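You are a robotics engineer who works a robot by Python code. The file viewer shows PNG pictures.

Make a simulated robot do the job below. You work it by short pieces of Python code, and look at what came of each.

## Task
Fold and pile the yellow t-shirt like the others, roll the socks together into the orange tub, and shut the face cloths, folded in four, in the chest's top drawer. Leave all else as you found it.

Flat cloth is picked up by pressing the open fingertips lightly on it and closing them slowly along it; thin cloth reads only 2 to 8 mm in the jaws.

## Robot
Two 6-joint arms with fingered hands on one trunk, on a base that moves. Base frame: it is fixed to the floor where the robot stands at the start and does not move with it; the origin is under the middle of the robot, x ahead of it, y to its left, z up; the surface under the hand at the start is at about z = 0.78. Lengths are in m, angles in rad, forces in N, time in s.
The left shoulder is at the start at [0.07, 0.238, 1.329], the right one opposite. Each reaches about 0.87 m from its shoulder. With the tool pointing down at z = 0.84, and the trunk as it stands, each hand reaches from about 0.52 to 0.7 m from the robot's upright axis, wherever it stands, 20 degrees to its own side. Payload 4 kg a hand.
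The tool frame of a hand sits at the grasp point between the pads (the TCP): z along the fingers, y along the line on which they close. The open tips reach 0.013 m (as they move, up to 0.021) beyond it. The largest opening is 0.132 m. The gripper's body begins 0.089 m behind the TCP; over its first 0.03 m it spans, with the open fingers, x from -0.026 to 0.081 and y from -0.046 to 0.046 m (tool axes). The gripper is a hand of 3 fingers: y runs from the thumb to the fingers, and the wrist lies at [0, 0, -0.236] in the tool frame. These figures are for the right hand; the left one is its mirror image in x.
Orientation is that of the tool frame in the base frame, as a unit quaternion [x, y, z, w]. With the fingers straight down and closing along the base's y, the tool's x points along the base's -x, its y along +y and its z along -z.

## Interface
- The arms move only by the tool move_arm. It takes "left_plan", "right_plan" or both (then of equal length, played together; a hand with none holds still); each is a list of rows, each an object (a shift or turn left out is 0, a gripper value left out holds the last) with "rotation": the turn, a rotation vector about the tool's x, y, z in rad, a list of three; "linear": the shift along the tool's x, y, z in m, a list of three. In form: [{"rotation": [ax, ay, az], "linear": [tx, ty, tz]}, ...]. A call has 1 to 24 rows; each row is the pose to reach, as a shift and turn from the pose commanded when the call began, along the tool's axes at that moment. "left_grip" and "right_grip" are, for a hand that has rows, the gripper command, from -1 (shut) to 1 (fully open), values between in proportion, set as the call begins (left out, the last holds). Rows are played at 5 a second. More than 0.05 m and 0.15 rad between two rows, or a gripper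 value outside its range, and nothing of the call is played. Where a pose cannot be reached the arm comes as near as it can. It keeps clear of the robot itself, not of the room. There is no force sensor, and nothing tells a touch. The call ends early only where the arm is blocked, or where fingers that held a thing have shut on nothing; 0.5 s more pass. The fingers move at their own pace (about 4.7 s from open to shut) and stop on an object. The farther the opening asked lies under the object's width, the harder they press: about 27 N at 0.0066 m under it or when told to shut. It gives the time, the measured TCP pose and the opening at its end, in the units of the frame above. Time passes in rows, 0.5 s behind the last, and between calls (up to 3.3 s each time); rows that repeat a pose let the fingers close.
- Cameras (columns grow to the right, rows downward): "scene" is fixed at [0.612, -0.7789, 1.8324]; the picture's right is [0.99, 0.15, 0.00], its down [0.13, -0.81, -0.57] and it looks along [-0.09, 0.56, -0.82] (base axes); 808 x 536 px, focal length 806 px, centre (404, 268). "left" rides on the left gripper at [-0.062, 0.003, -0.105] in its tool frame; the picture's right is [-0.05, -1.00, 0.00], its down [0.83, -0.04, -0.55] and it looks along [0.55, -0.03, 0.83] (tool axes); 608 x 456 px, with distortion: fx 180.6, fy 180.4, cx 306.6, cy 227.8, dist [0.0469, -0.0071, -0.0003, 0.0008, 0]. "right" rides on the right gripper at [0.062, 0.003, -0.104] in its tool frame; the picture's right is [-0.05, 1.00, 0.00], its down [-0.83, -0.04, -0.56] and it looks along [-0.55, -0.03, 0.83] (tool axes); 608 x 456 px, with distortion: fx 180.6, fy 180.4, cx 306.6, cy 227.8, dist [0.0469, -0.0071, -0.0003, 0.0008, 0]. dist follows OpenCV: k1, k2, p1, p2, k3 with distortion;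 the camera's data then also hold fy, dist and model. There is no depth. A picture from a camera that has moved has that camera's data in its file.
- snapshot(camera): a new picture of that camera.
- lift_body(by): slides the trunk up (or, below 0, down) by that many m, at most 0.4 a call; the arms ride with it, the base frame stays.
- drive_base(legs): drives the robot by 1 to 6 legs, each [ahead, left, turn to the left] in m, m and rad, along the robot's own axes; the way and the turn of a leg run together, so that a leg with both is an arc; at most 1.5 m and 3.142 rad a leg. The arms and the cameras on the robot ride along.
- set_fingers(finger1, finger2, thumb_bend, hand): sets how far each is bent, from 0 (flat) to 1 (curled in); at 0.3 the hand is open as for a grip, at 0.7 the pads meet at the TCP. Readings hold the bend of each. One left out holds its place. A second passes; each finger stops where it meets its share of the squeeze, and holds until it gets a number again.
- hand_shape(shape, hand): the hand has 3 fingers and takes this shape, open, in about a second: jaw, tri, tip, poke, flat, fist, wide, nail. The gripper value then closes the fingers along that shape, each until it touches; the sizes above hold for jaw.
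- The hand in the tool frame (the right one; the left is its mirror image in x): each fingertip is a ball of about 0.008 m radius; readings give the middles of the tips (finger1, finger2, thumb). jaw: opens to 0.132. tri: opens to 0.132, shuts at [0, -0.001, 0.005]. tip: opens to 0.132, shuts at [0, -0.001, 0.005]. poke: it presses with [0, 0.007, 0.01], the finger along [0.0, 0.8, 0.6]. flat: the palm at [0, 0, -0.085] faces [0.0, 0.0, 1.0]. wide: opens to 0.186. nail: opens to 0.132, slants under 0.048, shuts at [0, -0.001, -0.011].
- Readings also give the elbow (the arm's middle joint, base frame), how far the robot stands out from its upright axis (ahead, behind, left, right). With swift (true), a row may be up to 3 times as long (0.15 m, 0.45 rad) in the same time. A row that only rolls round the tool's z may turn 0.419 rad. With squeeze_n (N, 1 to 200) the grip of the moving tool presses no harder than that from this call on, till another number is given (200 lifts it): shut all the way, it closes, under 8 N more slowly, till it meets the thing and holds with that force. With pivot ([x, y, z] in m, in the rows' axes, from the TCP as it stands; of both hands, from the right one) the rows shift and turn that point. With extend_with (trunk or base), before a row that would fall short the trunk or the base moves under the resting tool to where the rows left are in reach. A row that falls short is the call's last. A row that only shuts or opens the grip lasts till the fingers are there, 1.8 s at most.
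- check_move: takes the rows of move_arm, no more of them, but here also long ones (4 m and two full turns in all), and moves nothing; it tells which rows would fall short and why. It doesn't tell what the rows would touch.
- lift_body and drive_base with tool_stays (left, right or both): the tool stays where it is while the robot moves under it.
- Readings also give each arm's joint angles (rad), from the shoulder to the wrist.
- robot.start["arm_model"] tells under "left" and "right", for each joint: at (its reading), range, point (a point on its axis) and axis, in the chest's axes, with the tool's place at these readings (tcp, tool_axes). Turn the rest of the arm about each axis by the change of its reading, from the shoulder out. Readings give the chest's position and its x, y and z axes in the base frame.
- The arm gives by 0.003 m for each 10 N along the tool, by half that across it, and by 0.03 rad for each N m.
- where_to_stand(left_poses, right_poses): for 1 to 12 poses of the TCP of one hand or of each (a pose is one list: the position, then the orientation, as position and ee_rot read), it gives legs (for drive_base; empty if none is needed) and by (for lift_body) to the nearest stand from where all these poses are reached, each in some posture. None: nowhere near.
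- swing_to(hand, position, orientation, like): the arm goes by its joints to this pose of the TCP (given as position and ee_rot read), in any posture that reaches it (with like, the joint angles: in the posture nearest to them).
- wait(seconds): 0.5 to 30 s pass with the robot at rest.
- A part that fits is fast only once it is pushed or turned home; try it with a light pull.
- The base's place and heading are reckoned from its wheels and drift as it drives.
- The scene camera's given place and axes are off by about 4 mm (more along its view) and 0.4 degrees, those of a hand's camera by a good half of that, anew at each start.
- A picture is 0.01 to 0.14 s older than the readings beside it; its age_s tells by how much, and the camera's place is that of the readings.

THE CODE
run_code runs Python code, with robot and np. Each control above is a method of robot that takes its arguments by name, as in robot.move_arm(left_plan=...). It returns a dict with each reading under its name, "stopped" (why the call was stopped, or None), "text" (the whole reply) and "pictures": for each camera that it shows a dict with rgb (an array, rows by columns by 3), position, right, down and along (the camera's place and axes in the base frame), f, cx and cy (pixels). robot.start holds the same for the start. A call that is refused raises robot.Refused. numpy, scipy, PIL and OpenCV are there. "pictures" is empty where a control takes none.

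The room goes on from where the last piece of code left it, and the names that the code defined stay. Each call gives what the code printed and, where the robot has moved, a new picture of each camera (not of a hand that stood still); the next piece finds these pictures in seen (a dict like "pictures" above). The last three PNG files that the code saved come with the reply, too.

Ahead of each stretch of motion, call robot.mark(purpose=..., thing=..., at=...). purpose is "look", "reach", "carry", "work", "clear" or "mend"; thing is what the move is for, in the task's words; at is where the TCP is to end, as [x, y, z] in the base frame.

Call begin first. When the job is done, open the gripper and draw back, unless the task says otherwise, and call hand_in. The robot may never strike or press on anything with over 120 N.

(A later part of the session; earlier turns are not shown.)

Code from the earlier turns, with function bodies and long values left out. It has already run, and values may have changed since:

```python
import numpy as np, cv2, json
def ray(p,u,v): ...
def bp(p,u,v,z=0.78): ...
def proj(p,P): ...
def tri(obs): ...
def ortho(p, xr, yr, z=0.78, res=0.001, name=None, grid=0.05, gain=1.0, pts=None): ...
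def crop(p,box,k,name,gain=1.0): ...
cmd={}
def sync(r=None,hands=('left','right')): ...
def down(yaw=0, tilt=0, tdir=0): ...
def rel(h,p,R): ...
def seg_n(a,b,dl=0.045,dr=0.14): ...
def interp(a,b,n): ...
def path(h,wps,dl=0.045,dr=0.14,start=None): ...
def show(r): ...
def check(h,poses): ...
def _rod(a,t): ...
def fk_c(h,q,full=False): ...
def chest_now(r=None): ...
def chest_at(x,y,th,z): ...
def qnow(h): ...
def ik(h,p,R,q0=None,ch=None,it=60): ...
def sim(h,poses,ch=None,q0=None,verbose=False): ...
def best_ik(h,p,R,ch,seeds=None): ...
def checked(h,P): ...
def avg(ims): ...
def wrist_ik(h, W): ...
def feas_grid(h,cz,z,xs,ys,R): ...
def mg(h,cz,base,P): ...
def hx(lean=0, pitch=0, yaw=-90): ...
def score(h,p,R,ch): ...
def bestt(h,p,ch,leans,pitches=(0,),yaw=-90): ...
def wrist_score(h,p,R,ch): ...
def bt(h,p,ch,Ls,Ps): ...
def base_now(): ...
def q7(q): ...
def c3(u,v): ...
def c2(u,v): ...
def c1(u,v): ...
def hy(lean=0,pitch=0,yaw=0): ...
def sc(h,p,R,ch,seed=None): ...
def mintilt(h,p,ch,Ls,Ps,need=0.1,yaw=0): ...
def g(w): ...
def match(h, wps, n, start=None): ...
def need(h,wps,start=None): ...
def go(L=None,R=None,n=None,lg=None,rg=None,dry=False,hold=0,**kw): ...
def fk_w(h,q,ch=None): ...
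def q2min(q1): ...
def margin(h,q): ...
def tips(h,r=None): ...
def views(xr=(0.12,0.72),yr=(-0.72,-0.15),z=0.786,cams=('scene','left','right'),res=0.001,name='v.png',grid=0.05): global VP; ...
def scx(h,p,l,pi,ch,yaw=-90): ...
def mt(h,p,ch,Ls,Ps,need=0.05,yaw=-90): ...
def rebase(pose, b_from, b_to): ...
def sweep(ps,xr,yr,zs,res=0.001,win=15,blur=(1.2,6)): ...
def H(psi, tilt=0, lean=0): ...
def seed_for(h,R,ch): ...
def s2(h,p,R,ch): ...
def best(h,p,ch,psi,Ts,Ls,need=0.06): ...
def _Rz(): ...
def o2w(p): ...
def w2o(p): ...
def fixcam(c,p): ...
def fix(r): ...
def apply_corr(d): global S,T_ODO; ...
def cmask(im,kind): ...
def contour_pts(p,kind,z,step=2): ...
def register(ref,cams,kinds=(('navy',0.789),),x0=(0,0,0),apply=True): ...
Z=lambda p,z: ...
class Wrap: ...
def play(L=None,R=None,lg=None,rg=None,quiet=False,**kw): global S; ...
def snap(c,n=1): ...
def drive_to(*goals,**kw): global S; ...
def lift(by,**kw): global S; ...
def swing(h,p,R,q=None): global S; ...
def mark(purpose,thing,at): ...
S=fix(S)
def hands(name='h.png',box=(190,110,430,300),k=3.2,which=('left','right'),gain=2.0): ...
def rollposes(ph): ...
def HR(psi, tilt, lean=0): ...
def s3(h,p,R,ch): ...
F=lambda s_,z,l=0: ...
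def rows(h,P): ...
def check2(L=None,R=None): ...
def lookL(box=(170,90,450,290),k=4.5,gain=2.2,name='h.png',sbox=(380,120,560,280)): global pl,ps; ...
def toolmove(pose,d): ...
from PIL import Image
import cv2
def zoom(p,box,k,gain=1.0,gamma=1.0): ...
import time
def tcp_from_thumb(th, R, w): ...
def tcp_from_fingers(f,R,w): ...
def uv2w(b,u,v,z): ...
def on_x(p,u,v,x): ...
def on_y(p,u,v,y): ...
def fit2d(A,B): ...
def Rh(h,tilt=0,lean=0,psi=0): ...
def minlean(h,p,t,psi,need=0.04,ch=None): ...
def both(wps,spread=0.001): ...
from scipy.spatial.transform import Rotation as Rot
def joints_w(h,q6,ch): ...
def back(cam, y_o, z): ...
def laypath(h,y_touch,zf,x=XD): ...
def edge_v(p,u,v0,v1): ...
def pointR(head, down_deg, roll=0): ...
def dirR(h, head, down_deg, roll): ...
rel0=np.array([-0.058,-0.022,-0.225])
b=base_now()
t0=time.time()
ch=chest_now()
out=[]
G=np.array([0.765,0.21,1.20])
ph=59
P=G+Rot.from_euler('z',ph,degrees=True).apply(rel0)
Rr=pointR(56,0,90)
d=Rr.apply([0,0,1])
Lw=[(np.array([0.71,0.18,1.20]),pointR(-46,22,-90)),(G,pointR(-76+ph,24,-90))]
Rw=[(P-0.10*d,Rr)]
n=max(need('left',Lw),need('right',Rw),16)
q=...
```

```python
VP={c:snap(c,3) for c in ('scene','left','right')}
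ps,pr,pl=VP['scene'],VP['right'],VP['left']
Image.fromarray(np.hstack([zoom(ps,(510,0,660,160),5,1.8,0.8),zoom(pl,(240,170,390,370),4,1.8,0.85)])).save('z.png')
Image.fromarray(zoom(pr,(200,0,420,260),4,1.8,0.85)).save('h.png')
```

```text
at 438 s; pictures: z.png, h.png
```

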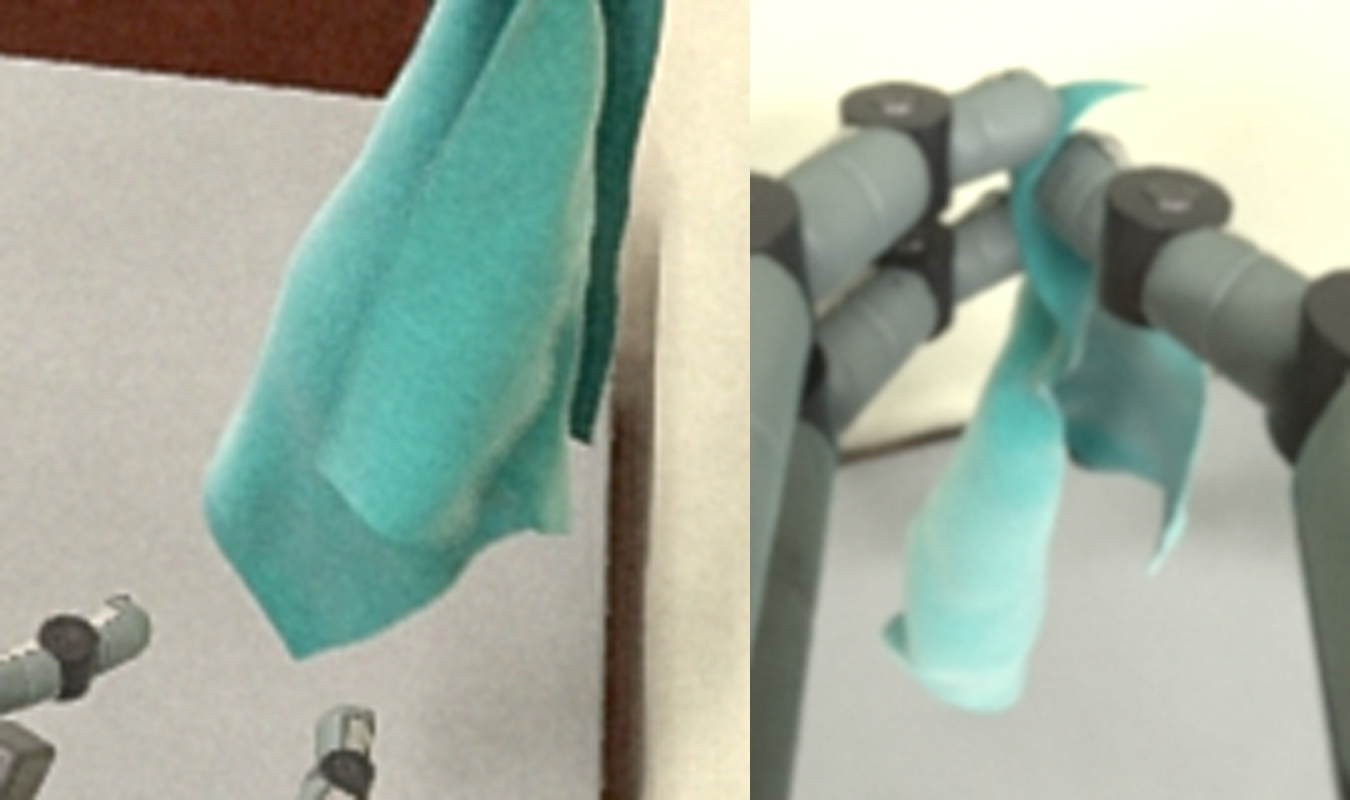

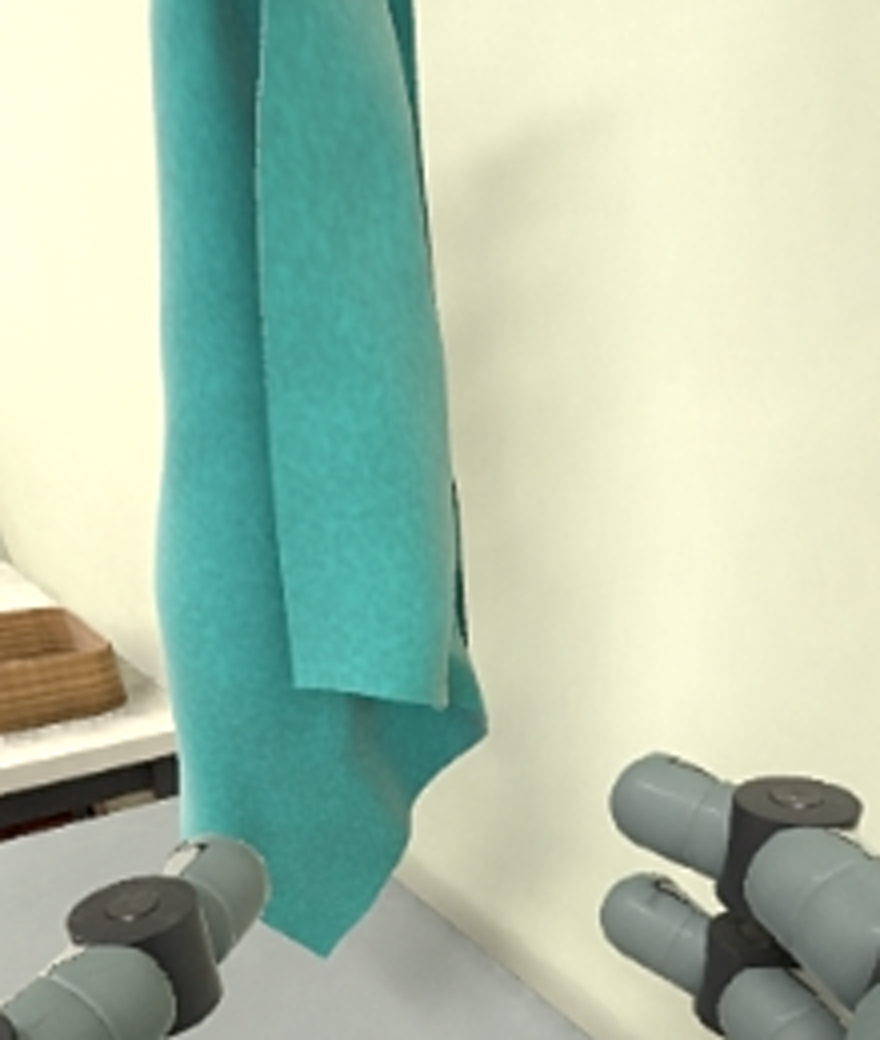

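```python
X,e=tri([(pr,273.4,171.4),(pl,340.4,312.9),(ps,573.2,92.6)]); print('tip',np.round(X,4),np.round(e,4))
X2,e=tri([(pr,273.4,171.4),(pl,340.4,312.9)]); print('tip r+l',np.round(X2,4),np.round(e,4))
X3,e=tri([(pr,273.4,171.4),(ps,573.2,92.6)]); print('tip r+s',np.round(X3,4),np.round(e,4))
print('dist',np.linalg.norm(X-np.array(S['left_position'])))
pR,RR_=np.array(S['right_position']),Rot.from_quat(S['right_ee_rot'])
for Y in (X,X2,X3): print('tool',np.round(RR_.inv().apply(Y-pR),4))
# hem from above, in the right tool's axes (up = along the fingers, right = toward the finger side)
def toolview(p,xt,yr=(-0.09,0.09),zr=(0.02,0.22),res=0.0003):
    zs=np.arange(zr[1],zr[0],-res); ys=np.arange(yr[0],yr[1],res); Z_,Y_=np.meshgrid(zs,ys,indexing='ij')
    Wp=pR+RR_.apply(np.stack([np.full(Z_.size,xt),Y_.ravel(),Z_.ravel()],-1))
    uv=proj(p,Wp).reshape(Z_.shape+(2,)).astype(np.float32)
    im=np.clip(cv2.remap(p['rgb'],uv[...,0],uv[...,1],cv2.INTER_CUBIC)*1.7,0,255).astype(np.uint8)
    for y in np.arange(-0.08,0.09,0.02):
        c=int((y-yr[0])/res); cv2.line(im,(c,0),(c,im.shape[0]),(255,120,120),1); cv2.putText(im,f'{y:.2f}',(c+2,12),0,0.4,(0,0,255),1)
    for z in np.arange(zr[0],zr[1],0.02):
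        r=int((zr[1]-z)/res); cv2.line(im,(0,r),(im.shape[1],r),(255,120,120),1); cv2.putText(im,f'{z:.2f}',(2,r-2),0,0.4,(0,0,255),1)
    return im
xt=RR_.inv().apply(X-pR)[0]
Image.fromarray(np.hstack([toolview(p,xt) for p in (pl,ps,pr)])).save('z.png')
```

```text
tip [0.7205 0.1575 0.9832] [0.0033 0.0022 0.0047]
tip r+l [0.718  0.1561 0.982 ] [0.001 0.001]
tip r+s [0.7244 0.1689 0.977 ] [0.0021 0.0021]
dist 0.2273409141190914
tool [ 0.0079 -0.0329  0.0889]
tool [ 0.0067 -0.0341  0.0863]
tool [ 0.0017 -0.036   0.1005]
at 438 s; pictures: z.png
```

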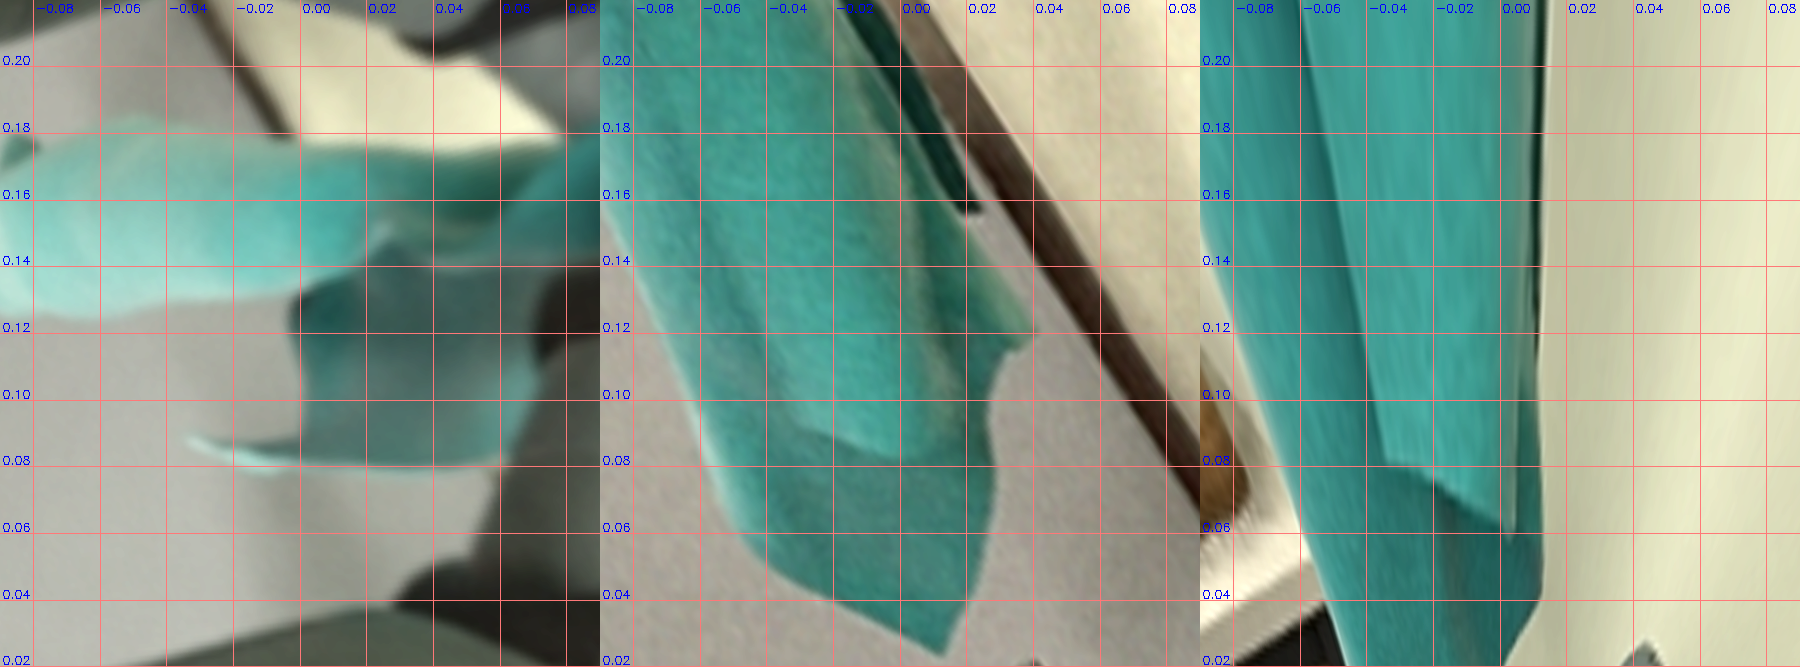

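```python
T0=(pR.copy(),RR_)
def tw(x,y,z): return T0[0]+T0[1].apply([x,y,z])
for hR in (56,58,60,62): print(hR,s3('right',tw(0.024,-0.015,0.104),pointR(hR,0,90),ch))
Rr=pointR(57,0,90)
Rw=[(tw(0.018,-0.014,0.05),Rr),(tw(0.024,-0.016,0.075),Rr),(tw(0.024,-0.016,0.102),Rr)]
if check2(None,match('right',Rw,7)):
    mark('reach','teal face cloth',Rw[-1][0])
    go(R=Rw,n=7)
    VP={c:snap(c,2) for c in ('scene','left','right')}
    ps,pr,pl=VP['scene'],VP['right'],VP['left']
    Image.fromarray(np.hstack([zoom(ps,(510,0,660,160),5,1.8,0.8),zoom(pl,(260,200,410,360),5,1.8,0.85)])).save('z.png')
    Image.fromarray(zoom(pr,(160,60,440,320),3.5,1.8,0.85)).save('h.png')
```

```text
56 -0.01
58 0.01
60 0.03
62 0.05
right hand would fall short: row 7 (row 7: the arm would meet the robot's body; short by 0.013 m and 0.0 rad; the last pose is in reach with the trunk moved by 0.05 m; with extend_with the robot looks for a place from which the rows are in reach)
right fingertips at the last pose, as now bent (base frame): [[0.691, 0.251, 1.012], [0.691, 0.251, 0.988], [0.621, 0.284, 1.0]]
at 438 s; pictures: scene, right
```

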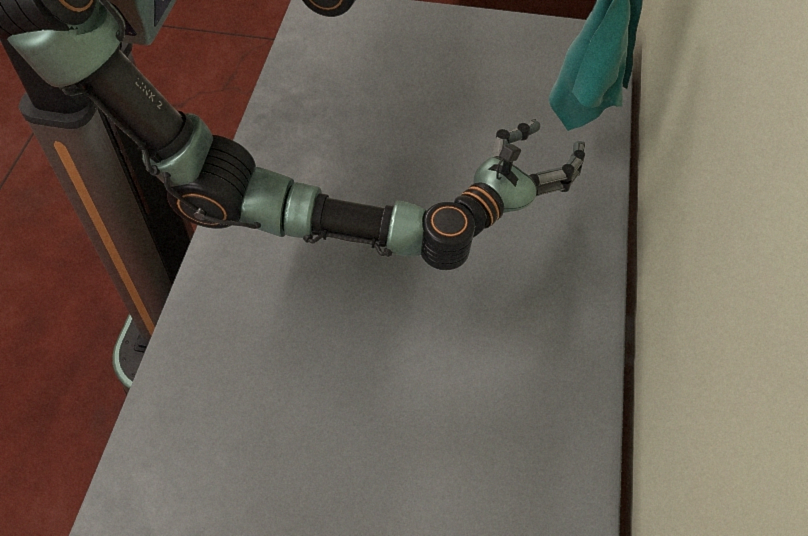

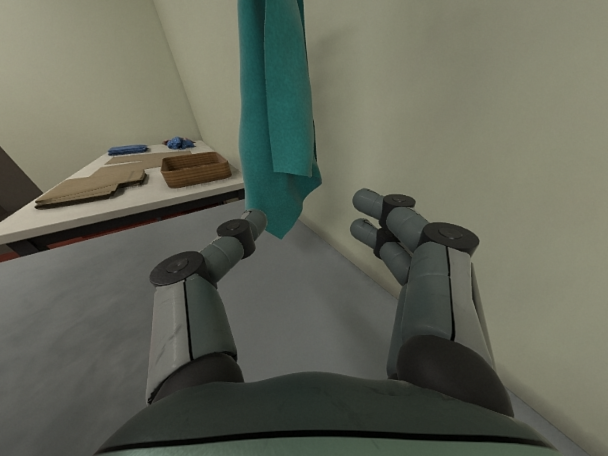

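```python
for hR,dn in ((60,-8),(61,-8),(62,-8),(62,0),(63,-5)): print(hR,dn,s3('right',tw(0.024,-0.017,0.102),pointR(hR,dn,90),ch))
Rr=pointR(62,-6,90)
Rw=[(tw(0.018,-0.012,0.05),Rr),(tw(0.024,-0.015,0.075),Rr),(tw(0.024,-0.018,0.101),Rr)]
if check2(None,match('right',Rw,7)):
    mark('reach','teal face cloth',Rw[-1][0])
    go(R=Rw,n=7)
    VP={c:snap(c,2) for c in ('scene','left','right')}
    ps,pr,pl=VP['scene'],VP['right'],VP['left']
    Image.fromarray(np.hstack([zoom(ps,(510,0,660,160),5,1.8,0.8),zoom(pl,(260,200,410,360),5,1.8,0.85)])).save('z.png')
    Image.fromarray(zoom(pr,(160,60,440,320),3.5,1.8,0.85)).save('h.png')
```

```text
60 -8 0.06
61 -8 0.07
62 -8 0.08
62 0 0.05
63 -5 0.07
t 440.0 stopped None base [ 0.0625  0.1005 -0.0415] chest z 1.3193
  left [0.7646 0.2098 1.2007] err [-0.0004 -0.0002  0.0007] ang 0.001 w 0.0 q [0.571, -0.188, 0.0, 1.902, 0.079, -1.347, 1.346]
  right [0.74   0.1589 0.9989] err [ 0.0004 -0.0002 -0.0004] ang 0.003 w 0.0596 q [0.607, -0.192, 0.0, 0.716, 1.688, -1.026, -0.353]
  wall 6.5
at 440 s; pictures: scene, right, z.png, h.png
```

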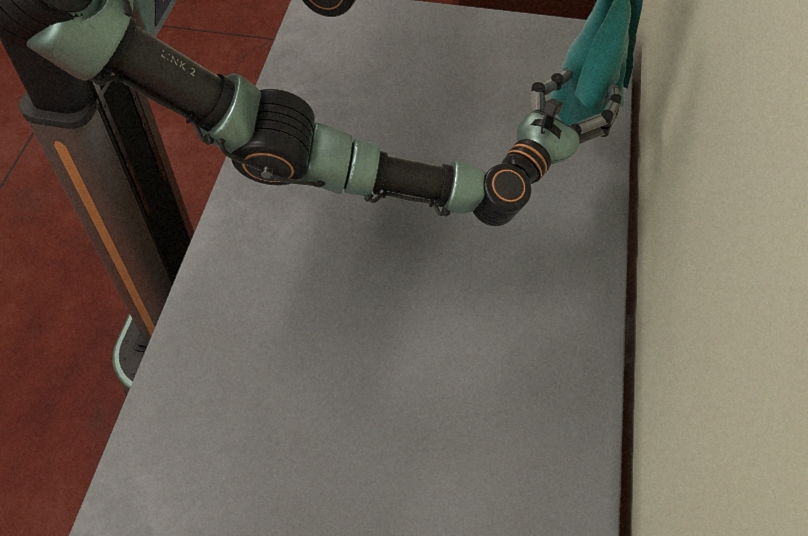

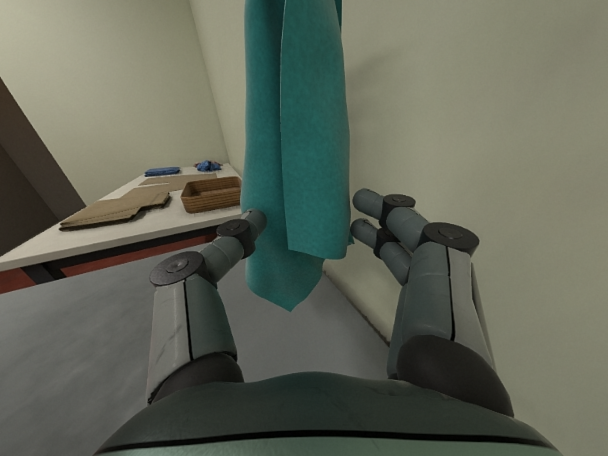

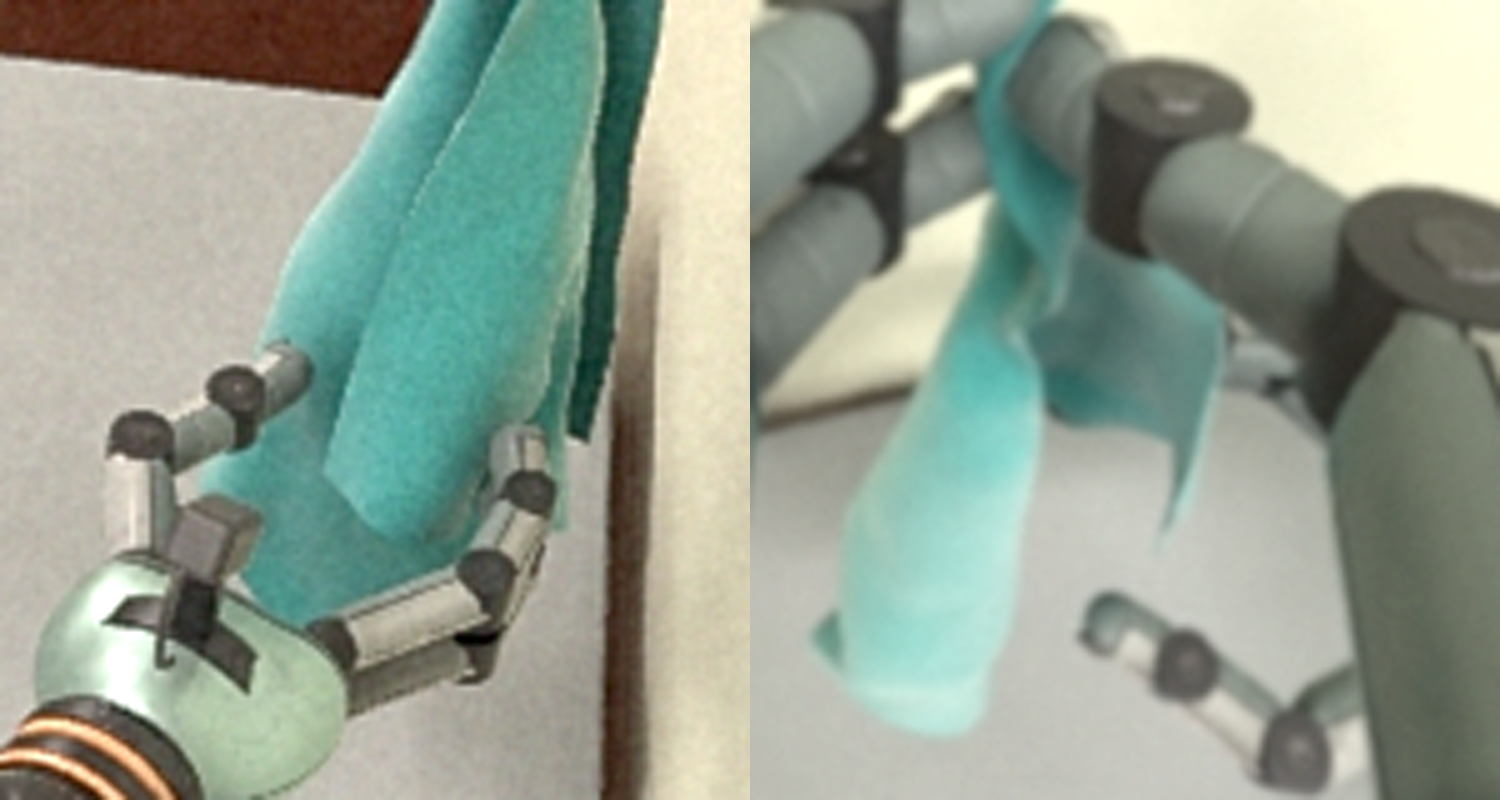

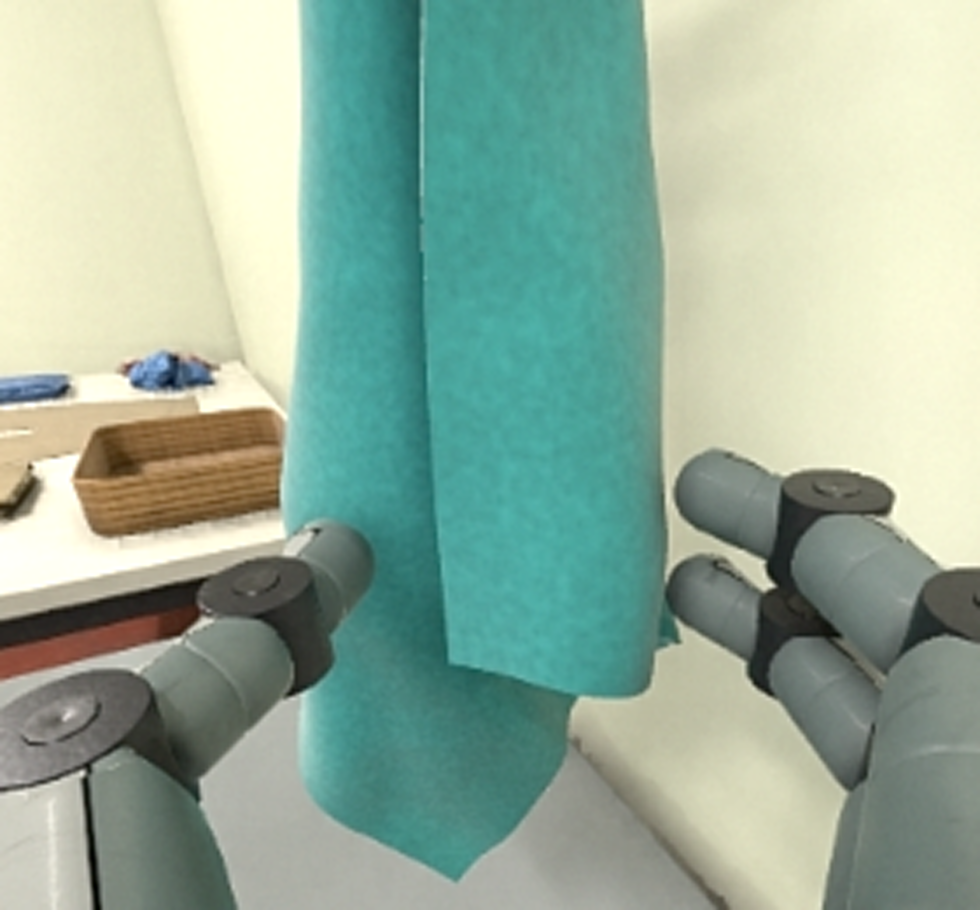

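```python
VP={c:snap(c,2) for c in ('scene','left','right')}
ps,pr,pl=VP['scene'],VP['right'],VP['left']
pR,RR_=np.array(S['right_position']),Rot.from_quat(S['right_ee_rot'])
X,e=tri([(pr,160+449/3.5-0.4,60+662/3.5-0.4),(pl,260+(1158-750)/5-0.4,200+550/5-0.4)]); print(np.round(X,4),np.round(e,4),np.round(RR_.inv().apply(X-pR),4))
th=tips('right')[2]; print('thumb',th,'left zoom',(proj(pl,th)-[260,200])*5+[750,0],'scene zoom',(proj(ps,th)-[510,0])*5)
Image.fromarray(np.hstack([toolview(pl,xt_,yr=(-0.08,0.08),zr=(-0.08,0.10)) for xt_ in (0.0,-0.02)]+[cv2.resize(zoom(pr,(160,60,440,320),3.5,1.8,0.85),(646,600))])).save('z.png')
```

```text
[0.7225 0.1533 0.9834] [0.0004 0.0004] [-0.014  -0.0129 -0.0147]
thumb [0.7072 0.1811 0.9992] left zoom [1099.0492  624.2359] scene zoom [267.9661 369.2765]
at 440 s; pictures: z.png
```

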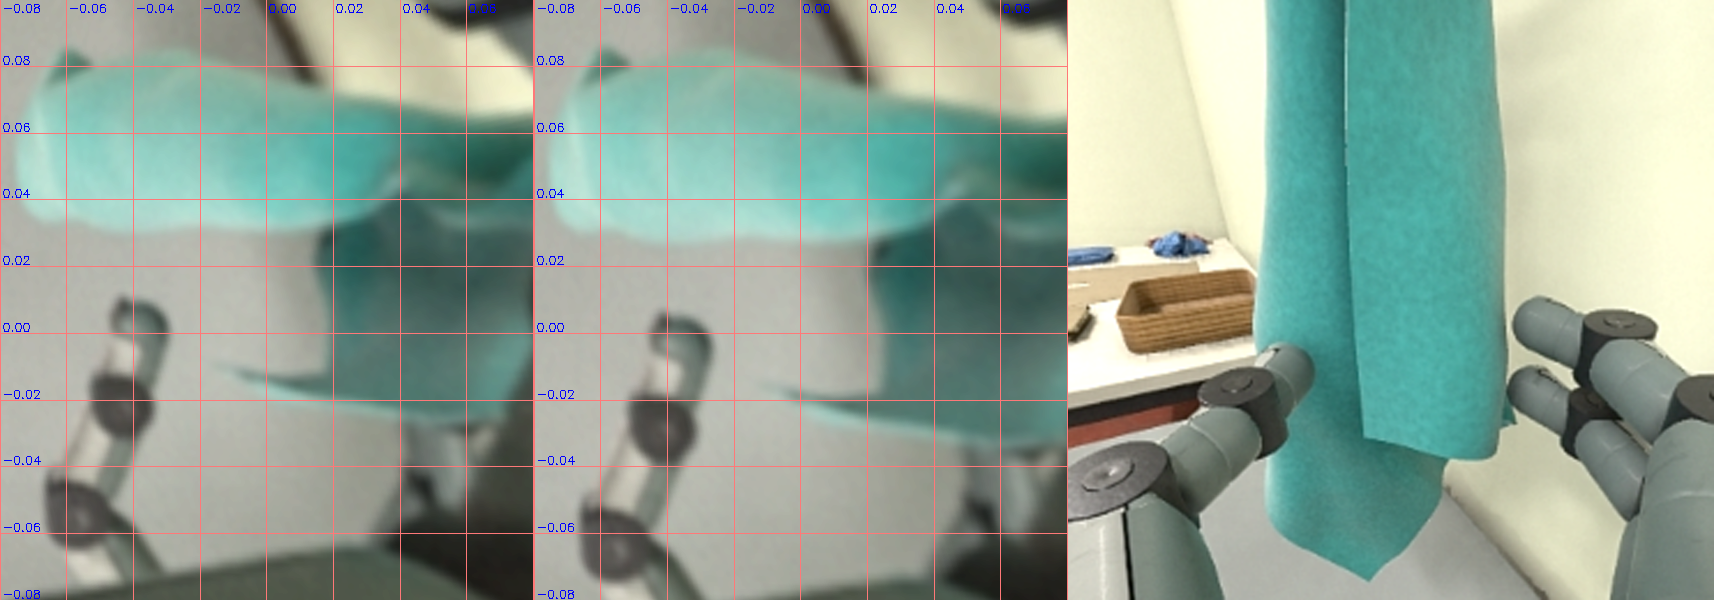

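```python
T0=(cmd['right'][0].copy(),cmd['right'][1]); Rr=T0[1]
rowsR=[(tw(0.004*min(1,(i+1)/4),y,z),Rr) for i,(y,z) in enumerate([(0.005,0.003),(0.010,0.006),(0.014,0.007),(0.016,0.004),(0.017,-0.004),(0.018,-0.012),(0.018,-0.019),(0.018,-0.023),(0.018,-0.025)])]
if check2(None,rowsR):
    mark('reach','teal face cloth',rowsR[-1][0])
    play(R=rowsR,rg=g(0.015))
    VP={c:snap(c,2) for c in ('scene','left','right')}
    ps,pr,pl=VP['scene'],VP['right'],VP['left']
    Image.fromarray(np.hstack([zoom(ps,(510,0,660,160),5,1.8,0.8),zoom(pl,(260,200,410,360),5,1.8,0.85)])).save('z.png')
    Image.fromarray(zoom(pr,(160,60,440,320),3.5,1.8,0.85)).save('h.png')
```

```text
!! time_s: 442.2
left_position: [0.6715, 0.3174, 1.2007]
left_ee_rot: [0.072, 0.836, -0.047, 0.543]
left_grip_width: 0.0
left_shape: jaw
left_bend: [0.71, 0.71, 0.7]
left_fingertips: [[-0.0121, 0.0047, 0.0057], [0.0119, 0.0051, 0.0063], [0.0003, -0.008, 0.0048]]
left_joint angles: [0.571, -0.188, 0.0, 1.902, 0.079, -1.347, 1.346]
left_elbow: [0.237, 0.322, 1.071]
right_position: [0.661, 0.2339, 1.0004]
right_ee_rot: [0.55, 0.38, 0.613, -0.421]
right_grip_width: 0.0144
right_shape: jaw
right_bend: [0.66, 0.66, 0.65]
right_fingertips: [[0.0117, 0.0141, 0.0055], [-0.0116, 0.015, 0.0051], [0.0001, -0.0164, 0.0046]]
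right_joint angles: [0.609, -0.14, 0.0, 0.731, 1.709, -1.063, -0.326]
right_elbow: [0.28, -0.047, 1.077]
right joints allow a turn about the tool's z of: [3.316, -2.618]
trunk travel left (down, up): [-0.765, 0.175]
robot x, y, heading: [-0.0119, 0.1224, 0.082]
stands out: [0.72, 0.25, 0.3, 0.3]
chest position: [-0.008, 0.1225, 1.3193]
chest axes: [[0.9964, 0.0852, -0.0032], [-0.0852, 0.9964, -0.0001], [0.0031, 0.0003, 1.0]]
stopped in row 9 (right hand): the held thing left the tool; the commanded pose is now the measured one
t 442.2 stopped stopped in row 9 (right hand): the held thing left the tool; the commanded pose is now the measured one base [ 0.0625  0.1005 -0.0415] chest z 1.3193
  left [0.7647 0.2099 1.2007] err [-0.0003 -0.0001  0.0007] ang 0.001 w 0.0 q [0.571, -0.188, 0.0, 1.902, 0.079, -1.347, 1.346]
  right [0.744  0.1283 1.0004] err [ 0.0004 -0.0001 -0.0003] ang 0.003 w 0.0144 q [0.609, -0.14, 0.0, 0.731, 1.709, -1.063, -0.326]
Traceback (most recent call last):
  File "code196", line 5, in <module>
    play(R=rowsR,rg=g(0.015))
    ~~~~^^^^^^^^^^^^^^^^^^^^^
  File "code70", line 31, in play
    print('!!',r['text']); show(r); sync(r); raise RuntimeError('move fell short')
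                                             ^^^^^^^^^^^^^^^^^^^^^^^^^^^^^^^^^^^^^
RuntimeError: move fell short
at 442 s; pictures: scene, right
```

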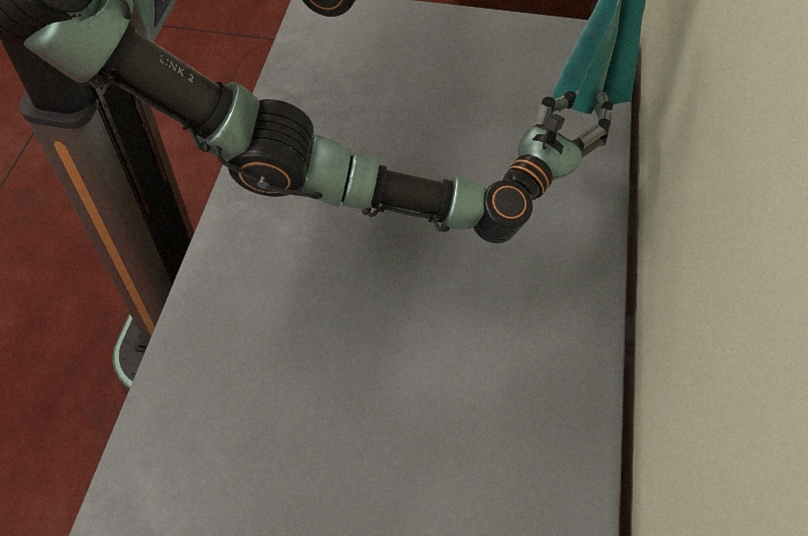

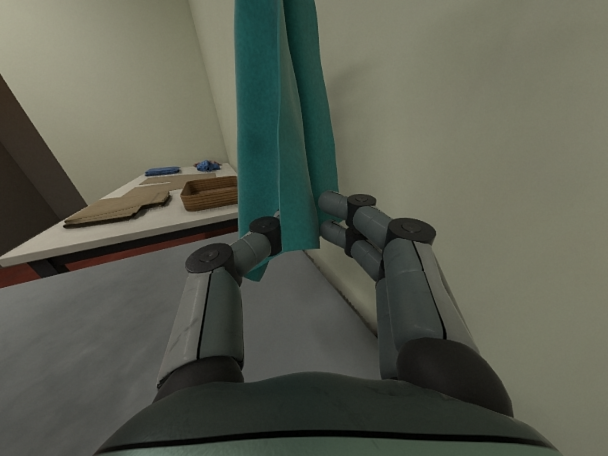

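```python
VP={c:snap(c,2) for c in ('scene','left','right')}
ps,pr,pl=VP['scene'],VP['right'],VP['left']
Image.fromarray(np.hstack([zoom(ps,(510,0,660,160),5,1.8,0.8),zoom(pl,(260,200,410,360),5,1.8,0.85)])).save('z.png')
Image.fromarray(zoom(pr,(210,130,390,300),5,1.8,0.85)).save('h.png')
```

```text
at 445 s; pictures: z.png, h.png
```

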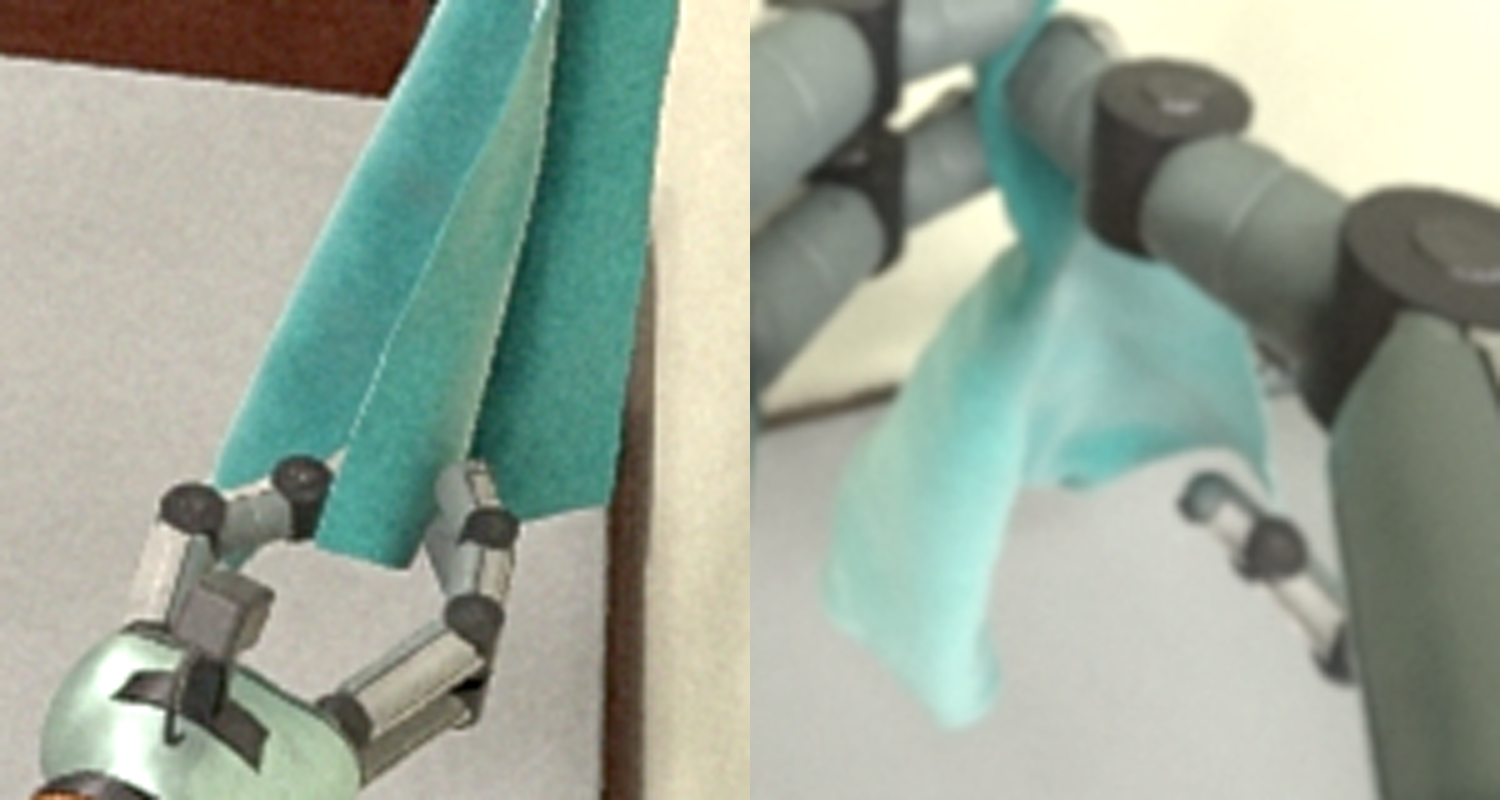

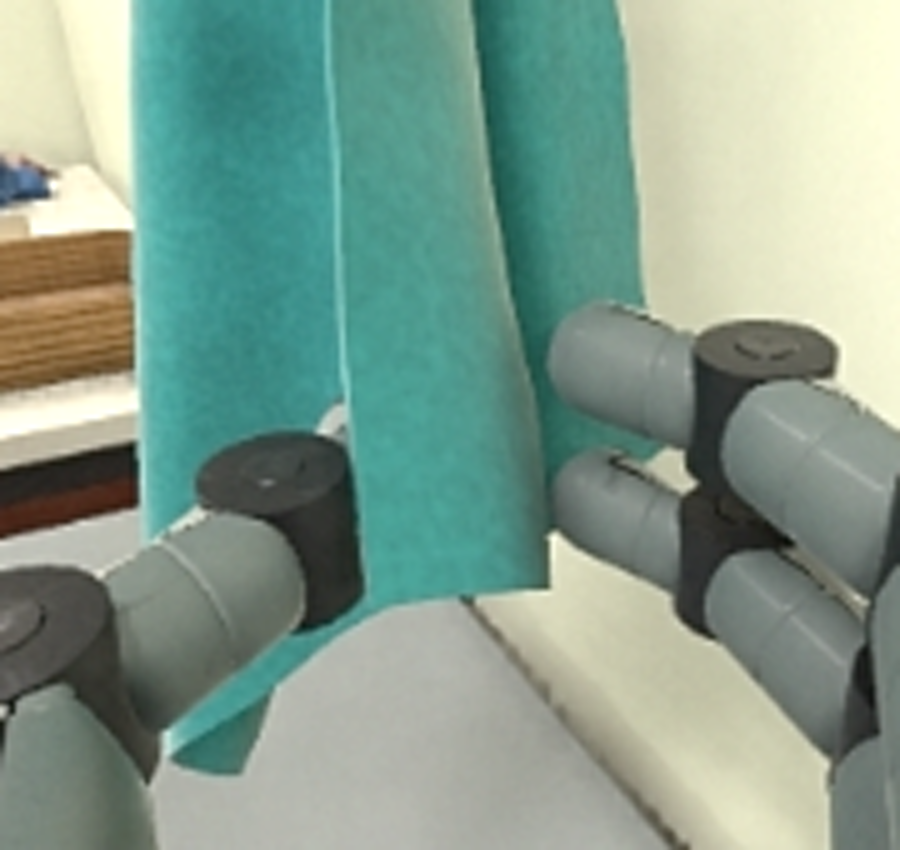

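```python
play(R=[cmd['right']]*4,rg=-1,squeeze_n=15)
VP={c:snap(c,2) for c in ('scene','left','right')}
ps,pr,pl=VP['scene'],VP['right'],VP['left']
Image.fromarray(np.hstack([zoom(pl,(260,200,410,360),5,1.8,0.85),zoom(pr,(210,130,390,290),5,1.8,0.85)])).save('z.png')
print('apart',np.linalg.norm(np.array(S['left_position'])-np.array(S['right_position'])))
```

```text
t 447.6 stopped None base [ 0.0625  0.1005 -0.0415] chest z 1.3193
  left [0.7646 0.2099 1.2007] err [-0.0001  0.      0.    ] ang 0.000 w 0.0 q [0.571, -0.188, 0.0, 1.902, 0.079, -1.347, 1.346]
  right [0.7438 0.1282 1.0012] err [-0.0002 -0.0001  0.0008] ang 0.002 w 0.0 q [0.607, -0.14, 0.0, 0.738, 1.707, -1.061, -0.321]
  wall 9.8
apart 0.2165820398832738
at 448 s; pictures: scene, right, z.png
```

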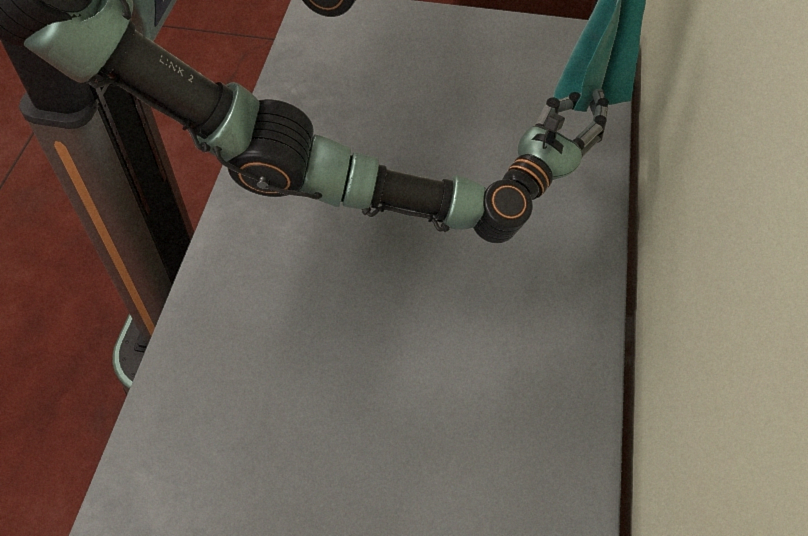

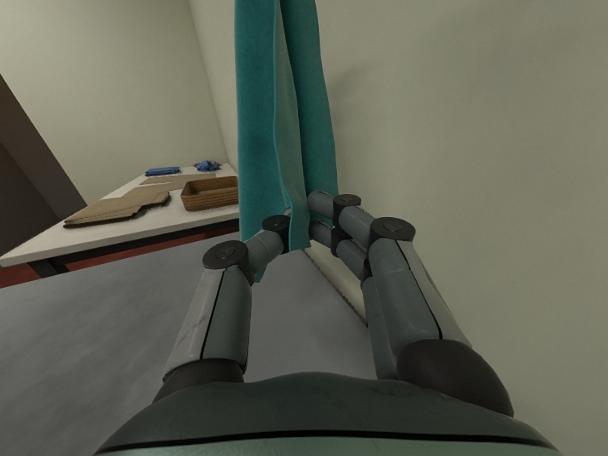

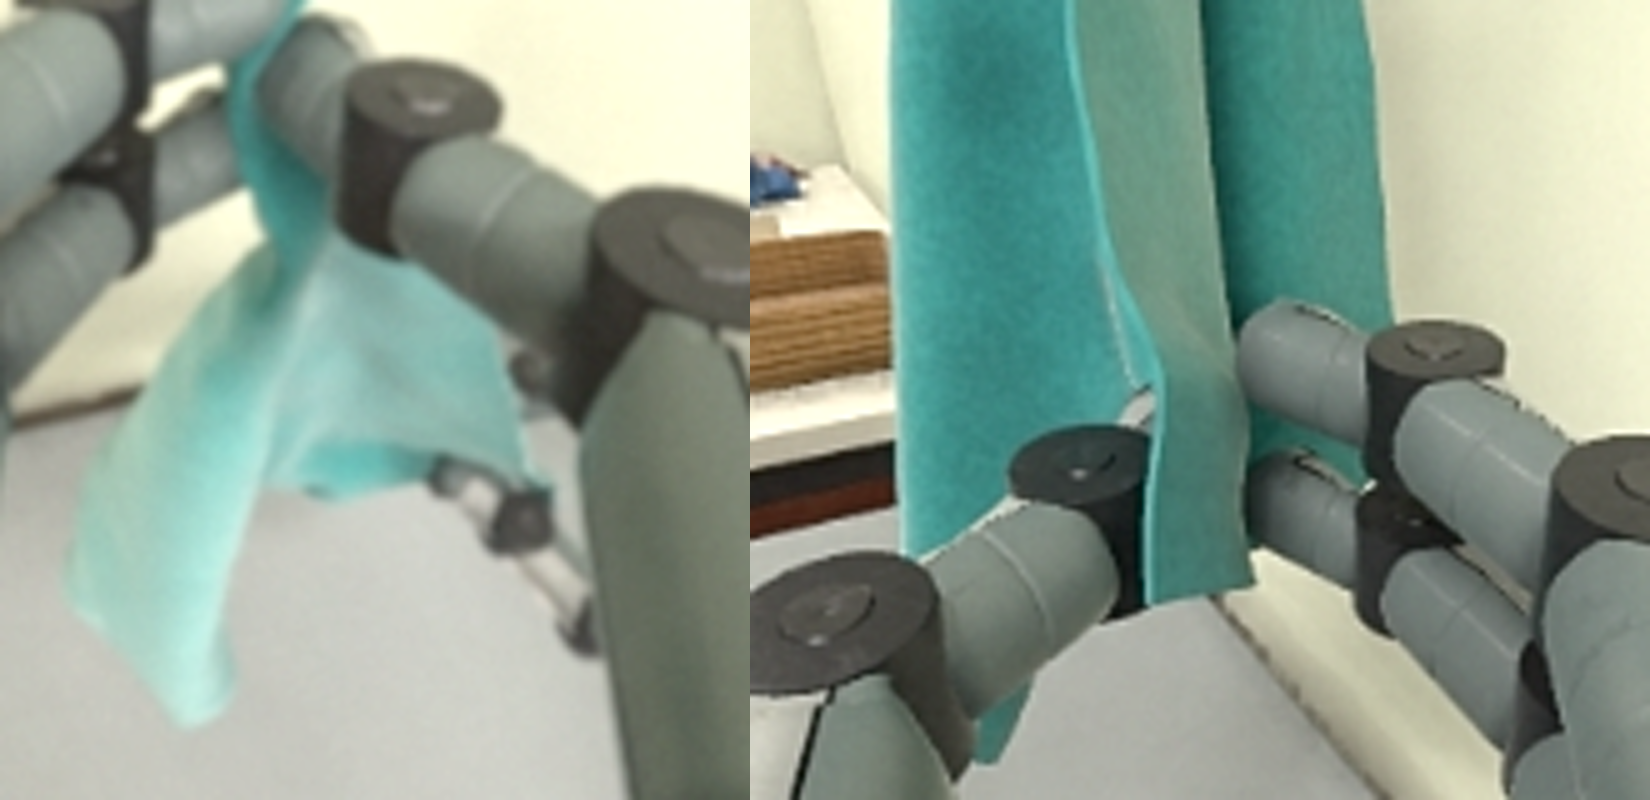

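```python
b=base_now(); PSI=np.degrees(b[2]); fx=np.array([np.cos(b[2]),np.sin(b[2]),0]); fy=np.array([-np.sin(b[2]),np.cos(b[2]),0]); O=np.array([b[0],b[1],0])
def U(u,v,z): return O+u*fx+v*fy+[0,0,z]
hv=0.107
L1=[(U(0.70,0.125,1.15),pointR(-50,16,-90)),(U(0.70,hv,1.09),pointR(-78,12,-90))]
R1=[(U(0.69,-0.035,1.035),pointR(66,15,90)),(U(0.70,-hv,1.09),pointR(72,38,90))]
n=14; Lp=match('left',L1,n); Rp=match('right',R1,n)
print([round(np.linalg.norm(a[0]-c[0]),3) for a,c in zip(Lp,Rp)])
print(sim('left',Lp),sim('right',Rp), check2(Lp,Rp))
lay=[(0.715,1.02,(-78,14,-88),(70,40,88)),(0.67,0.94,(-78,18,-78),(60,40,70)),(0.58,0.865,(-80,22,-60),(50,38,45)),(0.475,0.822,(-80,25,-45),(42,35,22))]
L2=[(U(u,hv,z),pointR(*a)) for u,z,a,c in lay]; R2=[(U(u,-hv,z),pointR(*c)) for u,z,a,c in lay]
for (pl_,Rl),(pr_,Rr_) in zip(L2,R2): print(np.round(pl_,3),s3('left',pl_,Rl,ch),s3('right',pr_,Rr_,ch))
```

```text
[np.float64(0.211), np.float64(0.207), np.float64(0.203), np.float64(0.201), np.float64(0.201), np.float64(0.201), np.float64(0.202), np.float64(0.2), np.float64(0.198), np.float64(0.198), np.float64(0.2), np.float64(0.203), np.float64(0.208), np.float64(0.214)]
{'err': 0.0, 'margin': 0.11, 'jump': np.float64(0.18), 'q': array([ 0.86,  0.16,  0.82,  1.45, -1.46,  0.14])} {'err': 0.0, 'margin': 0.14, 'jump': np.float64(0.11), 'q': array([ 0.93,  0.1 ,  1.  ,  0.94, -1.63,  0.42])} True
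[0.781 0.178 1.02 ] -0.05 0.27
[0.736 0.18  0.94 ] 0.12 0.31
[0.646 0.183 0.865] 0.33 0.21
[0.542 0.188 0.822] 0.35 0.2
at 448 s; pictures: scene
```

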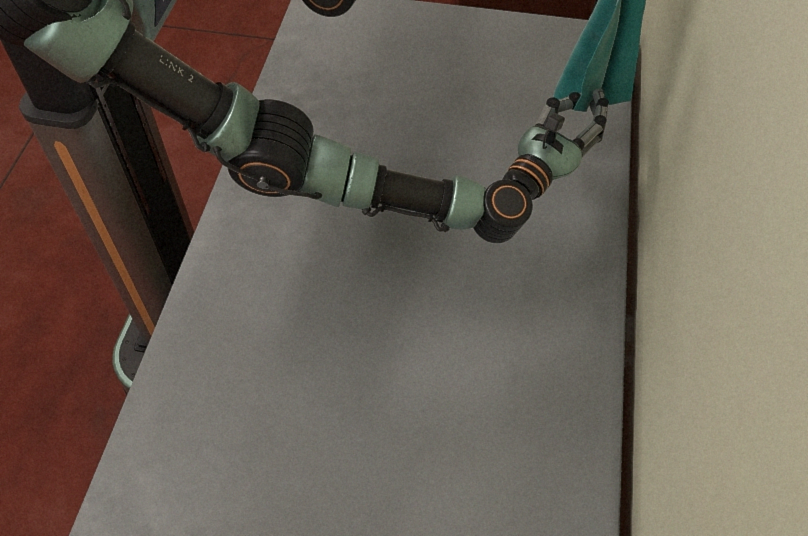

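```python
L1=[(U(0.715,0.125,1.15),pointR(-42,18,-90)),(U(0.725,hv,1.085),pointR(-62,14,-90))]
R1=[(U(0.705,-0.035,1.035),pointR(63,15,90)),(U(0.725,-hv,1.085),pointR(64,38,90))]
n=13; Lp=match('left',L1,n); Rp=match('right',R1,n)
print([round(float(np.linalg.norm(a[0]-c[0])),3) for a,c in zip(Lp,Rp)]); print(sim('left',Lp),sim('right',Rp))
if check2(Lp,Rp):
    mark('work','teal face cloth',Lp[-1][0])
    play(Lp,Rp)
```

```text
[0.211, 0.206, 0.203, 0.201, 0.201, 0.202, 0.202, 0.2, 0.199, 0.2, 0.203, 0.207, 0.214]
{'err': 0.0, 'margin': 0.1, 'jump': np.float64(0.11), 'q': array([ 0.7 ,  0.13,  1.12,  1.3 , -1.2 ,  0.37])} {'err': 0.0, 'margin': 0.14, 'jump': np.float64(0.11), 'q': array([ 0.92,  0.08,  1.  ,  0.88, -1.52,  0.5 ])}
t 450.6 stopped None base [ 0.0625  0.1005 -0.0415] chest z 1.3193
  left [0.792  0.176  1.0853] err [ 0.0007 -0.0013  0.0003] ang 0.009 w 0.0 q [0.691, 0.134, 0.0, 1.131, 1.307, -1.203, 0.382]
  right [ 0.7824 -0.0363  1.0856] err [-0.      0.0002  0.0006] ang 0.005 w 0.0 q [0.911, 0.082, 0.0, 1.031, 0.88, -1.527, 0.518]
  wall 11.4
at 451 s; pictures: scene, right, left
```

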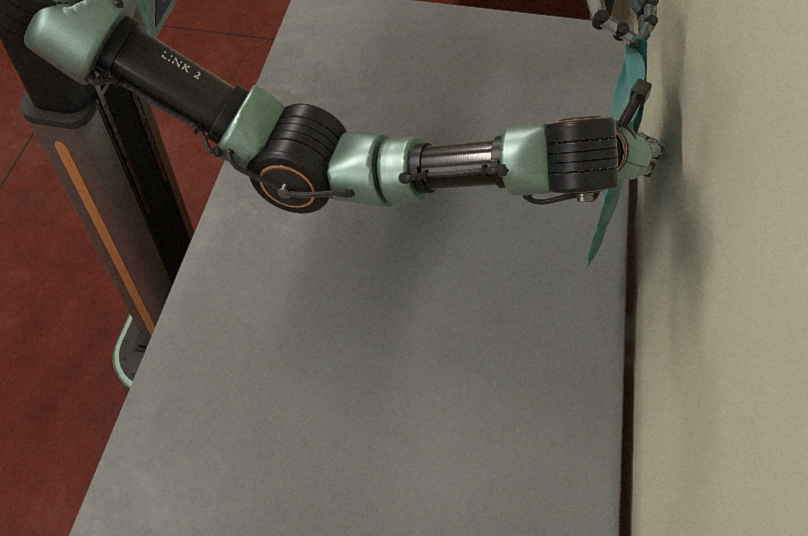

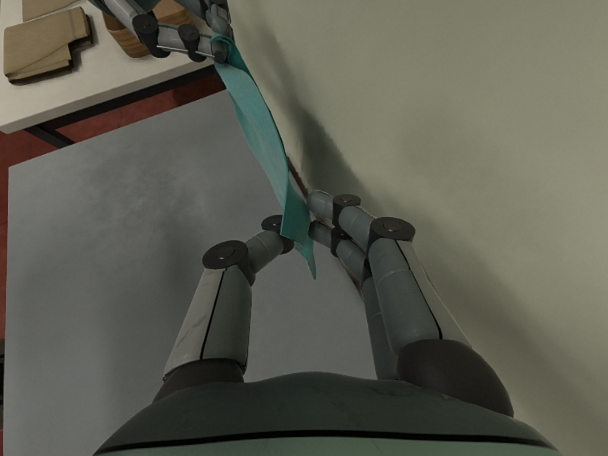

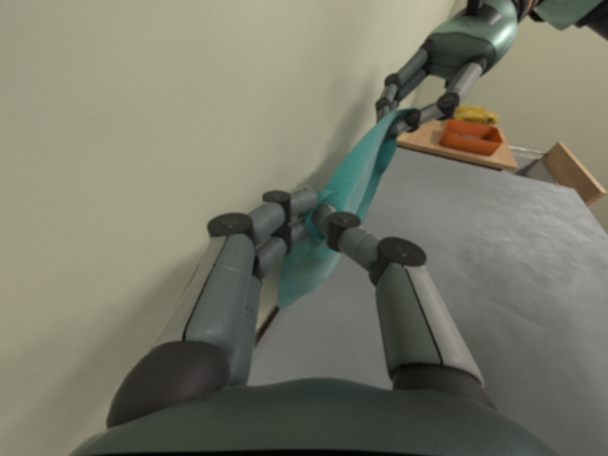

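```python
VP={c:snap(c,2) for c in ('scene','left','right')}
ps,pr,pl=VP['scene'],VP['right'],VP['left']
Image.fromarray(np.hstack([zoom(ps,(560,10,690,290),3,1.8,0.8),zoom(pl,(250,70,450,350),3,1.8,0.85),zoom(pr,(180,10,380,290),3,1.8,0.85)])).save('z.png')
print(np.round(pl['position'],4),np.round(pr['position'],4))
```

```text
[0.7549 0.2546 1.1694] [ 0.7654 -0.0774  1.1996]
at 452 s; pictures: z.png
```

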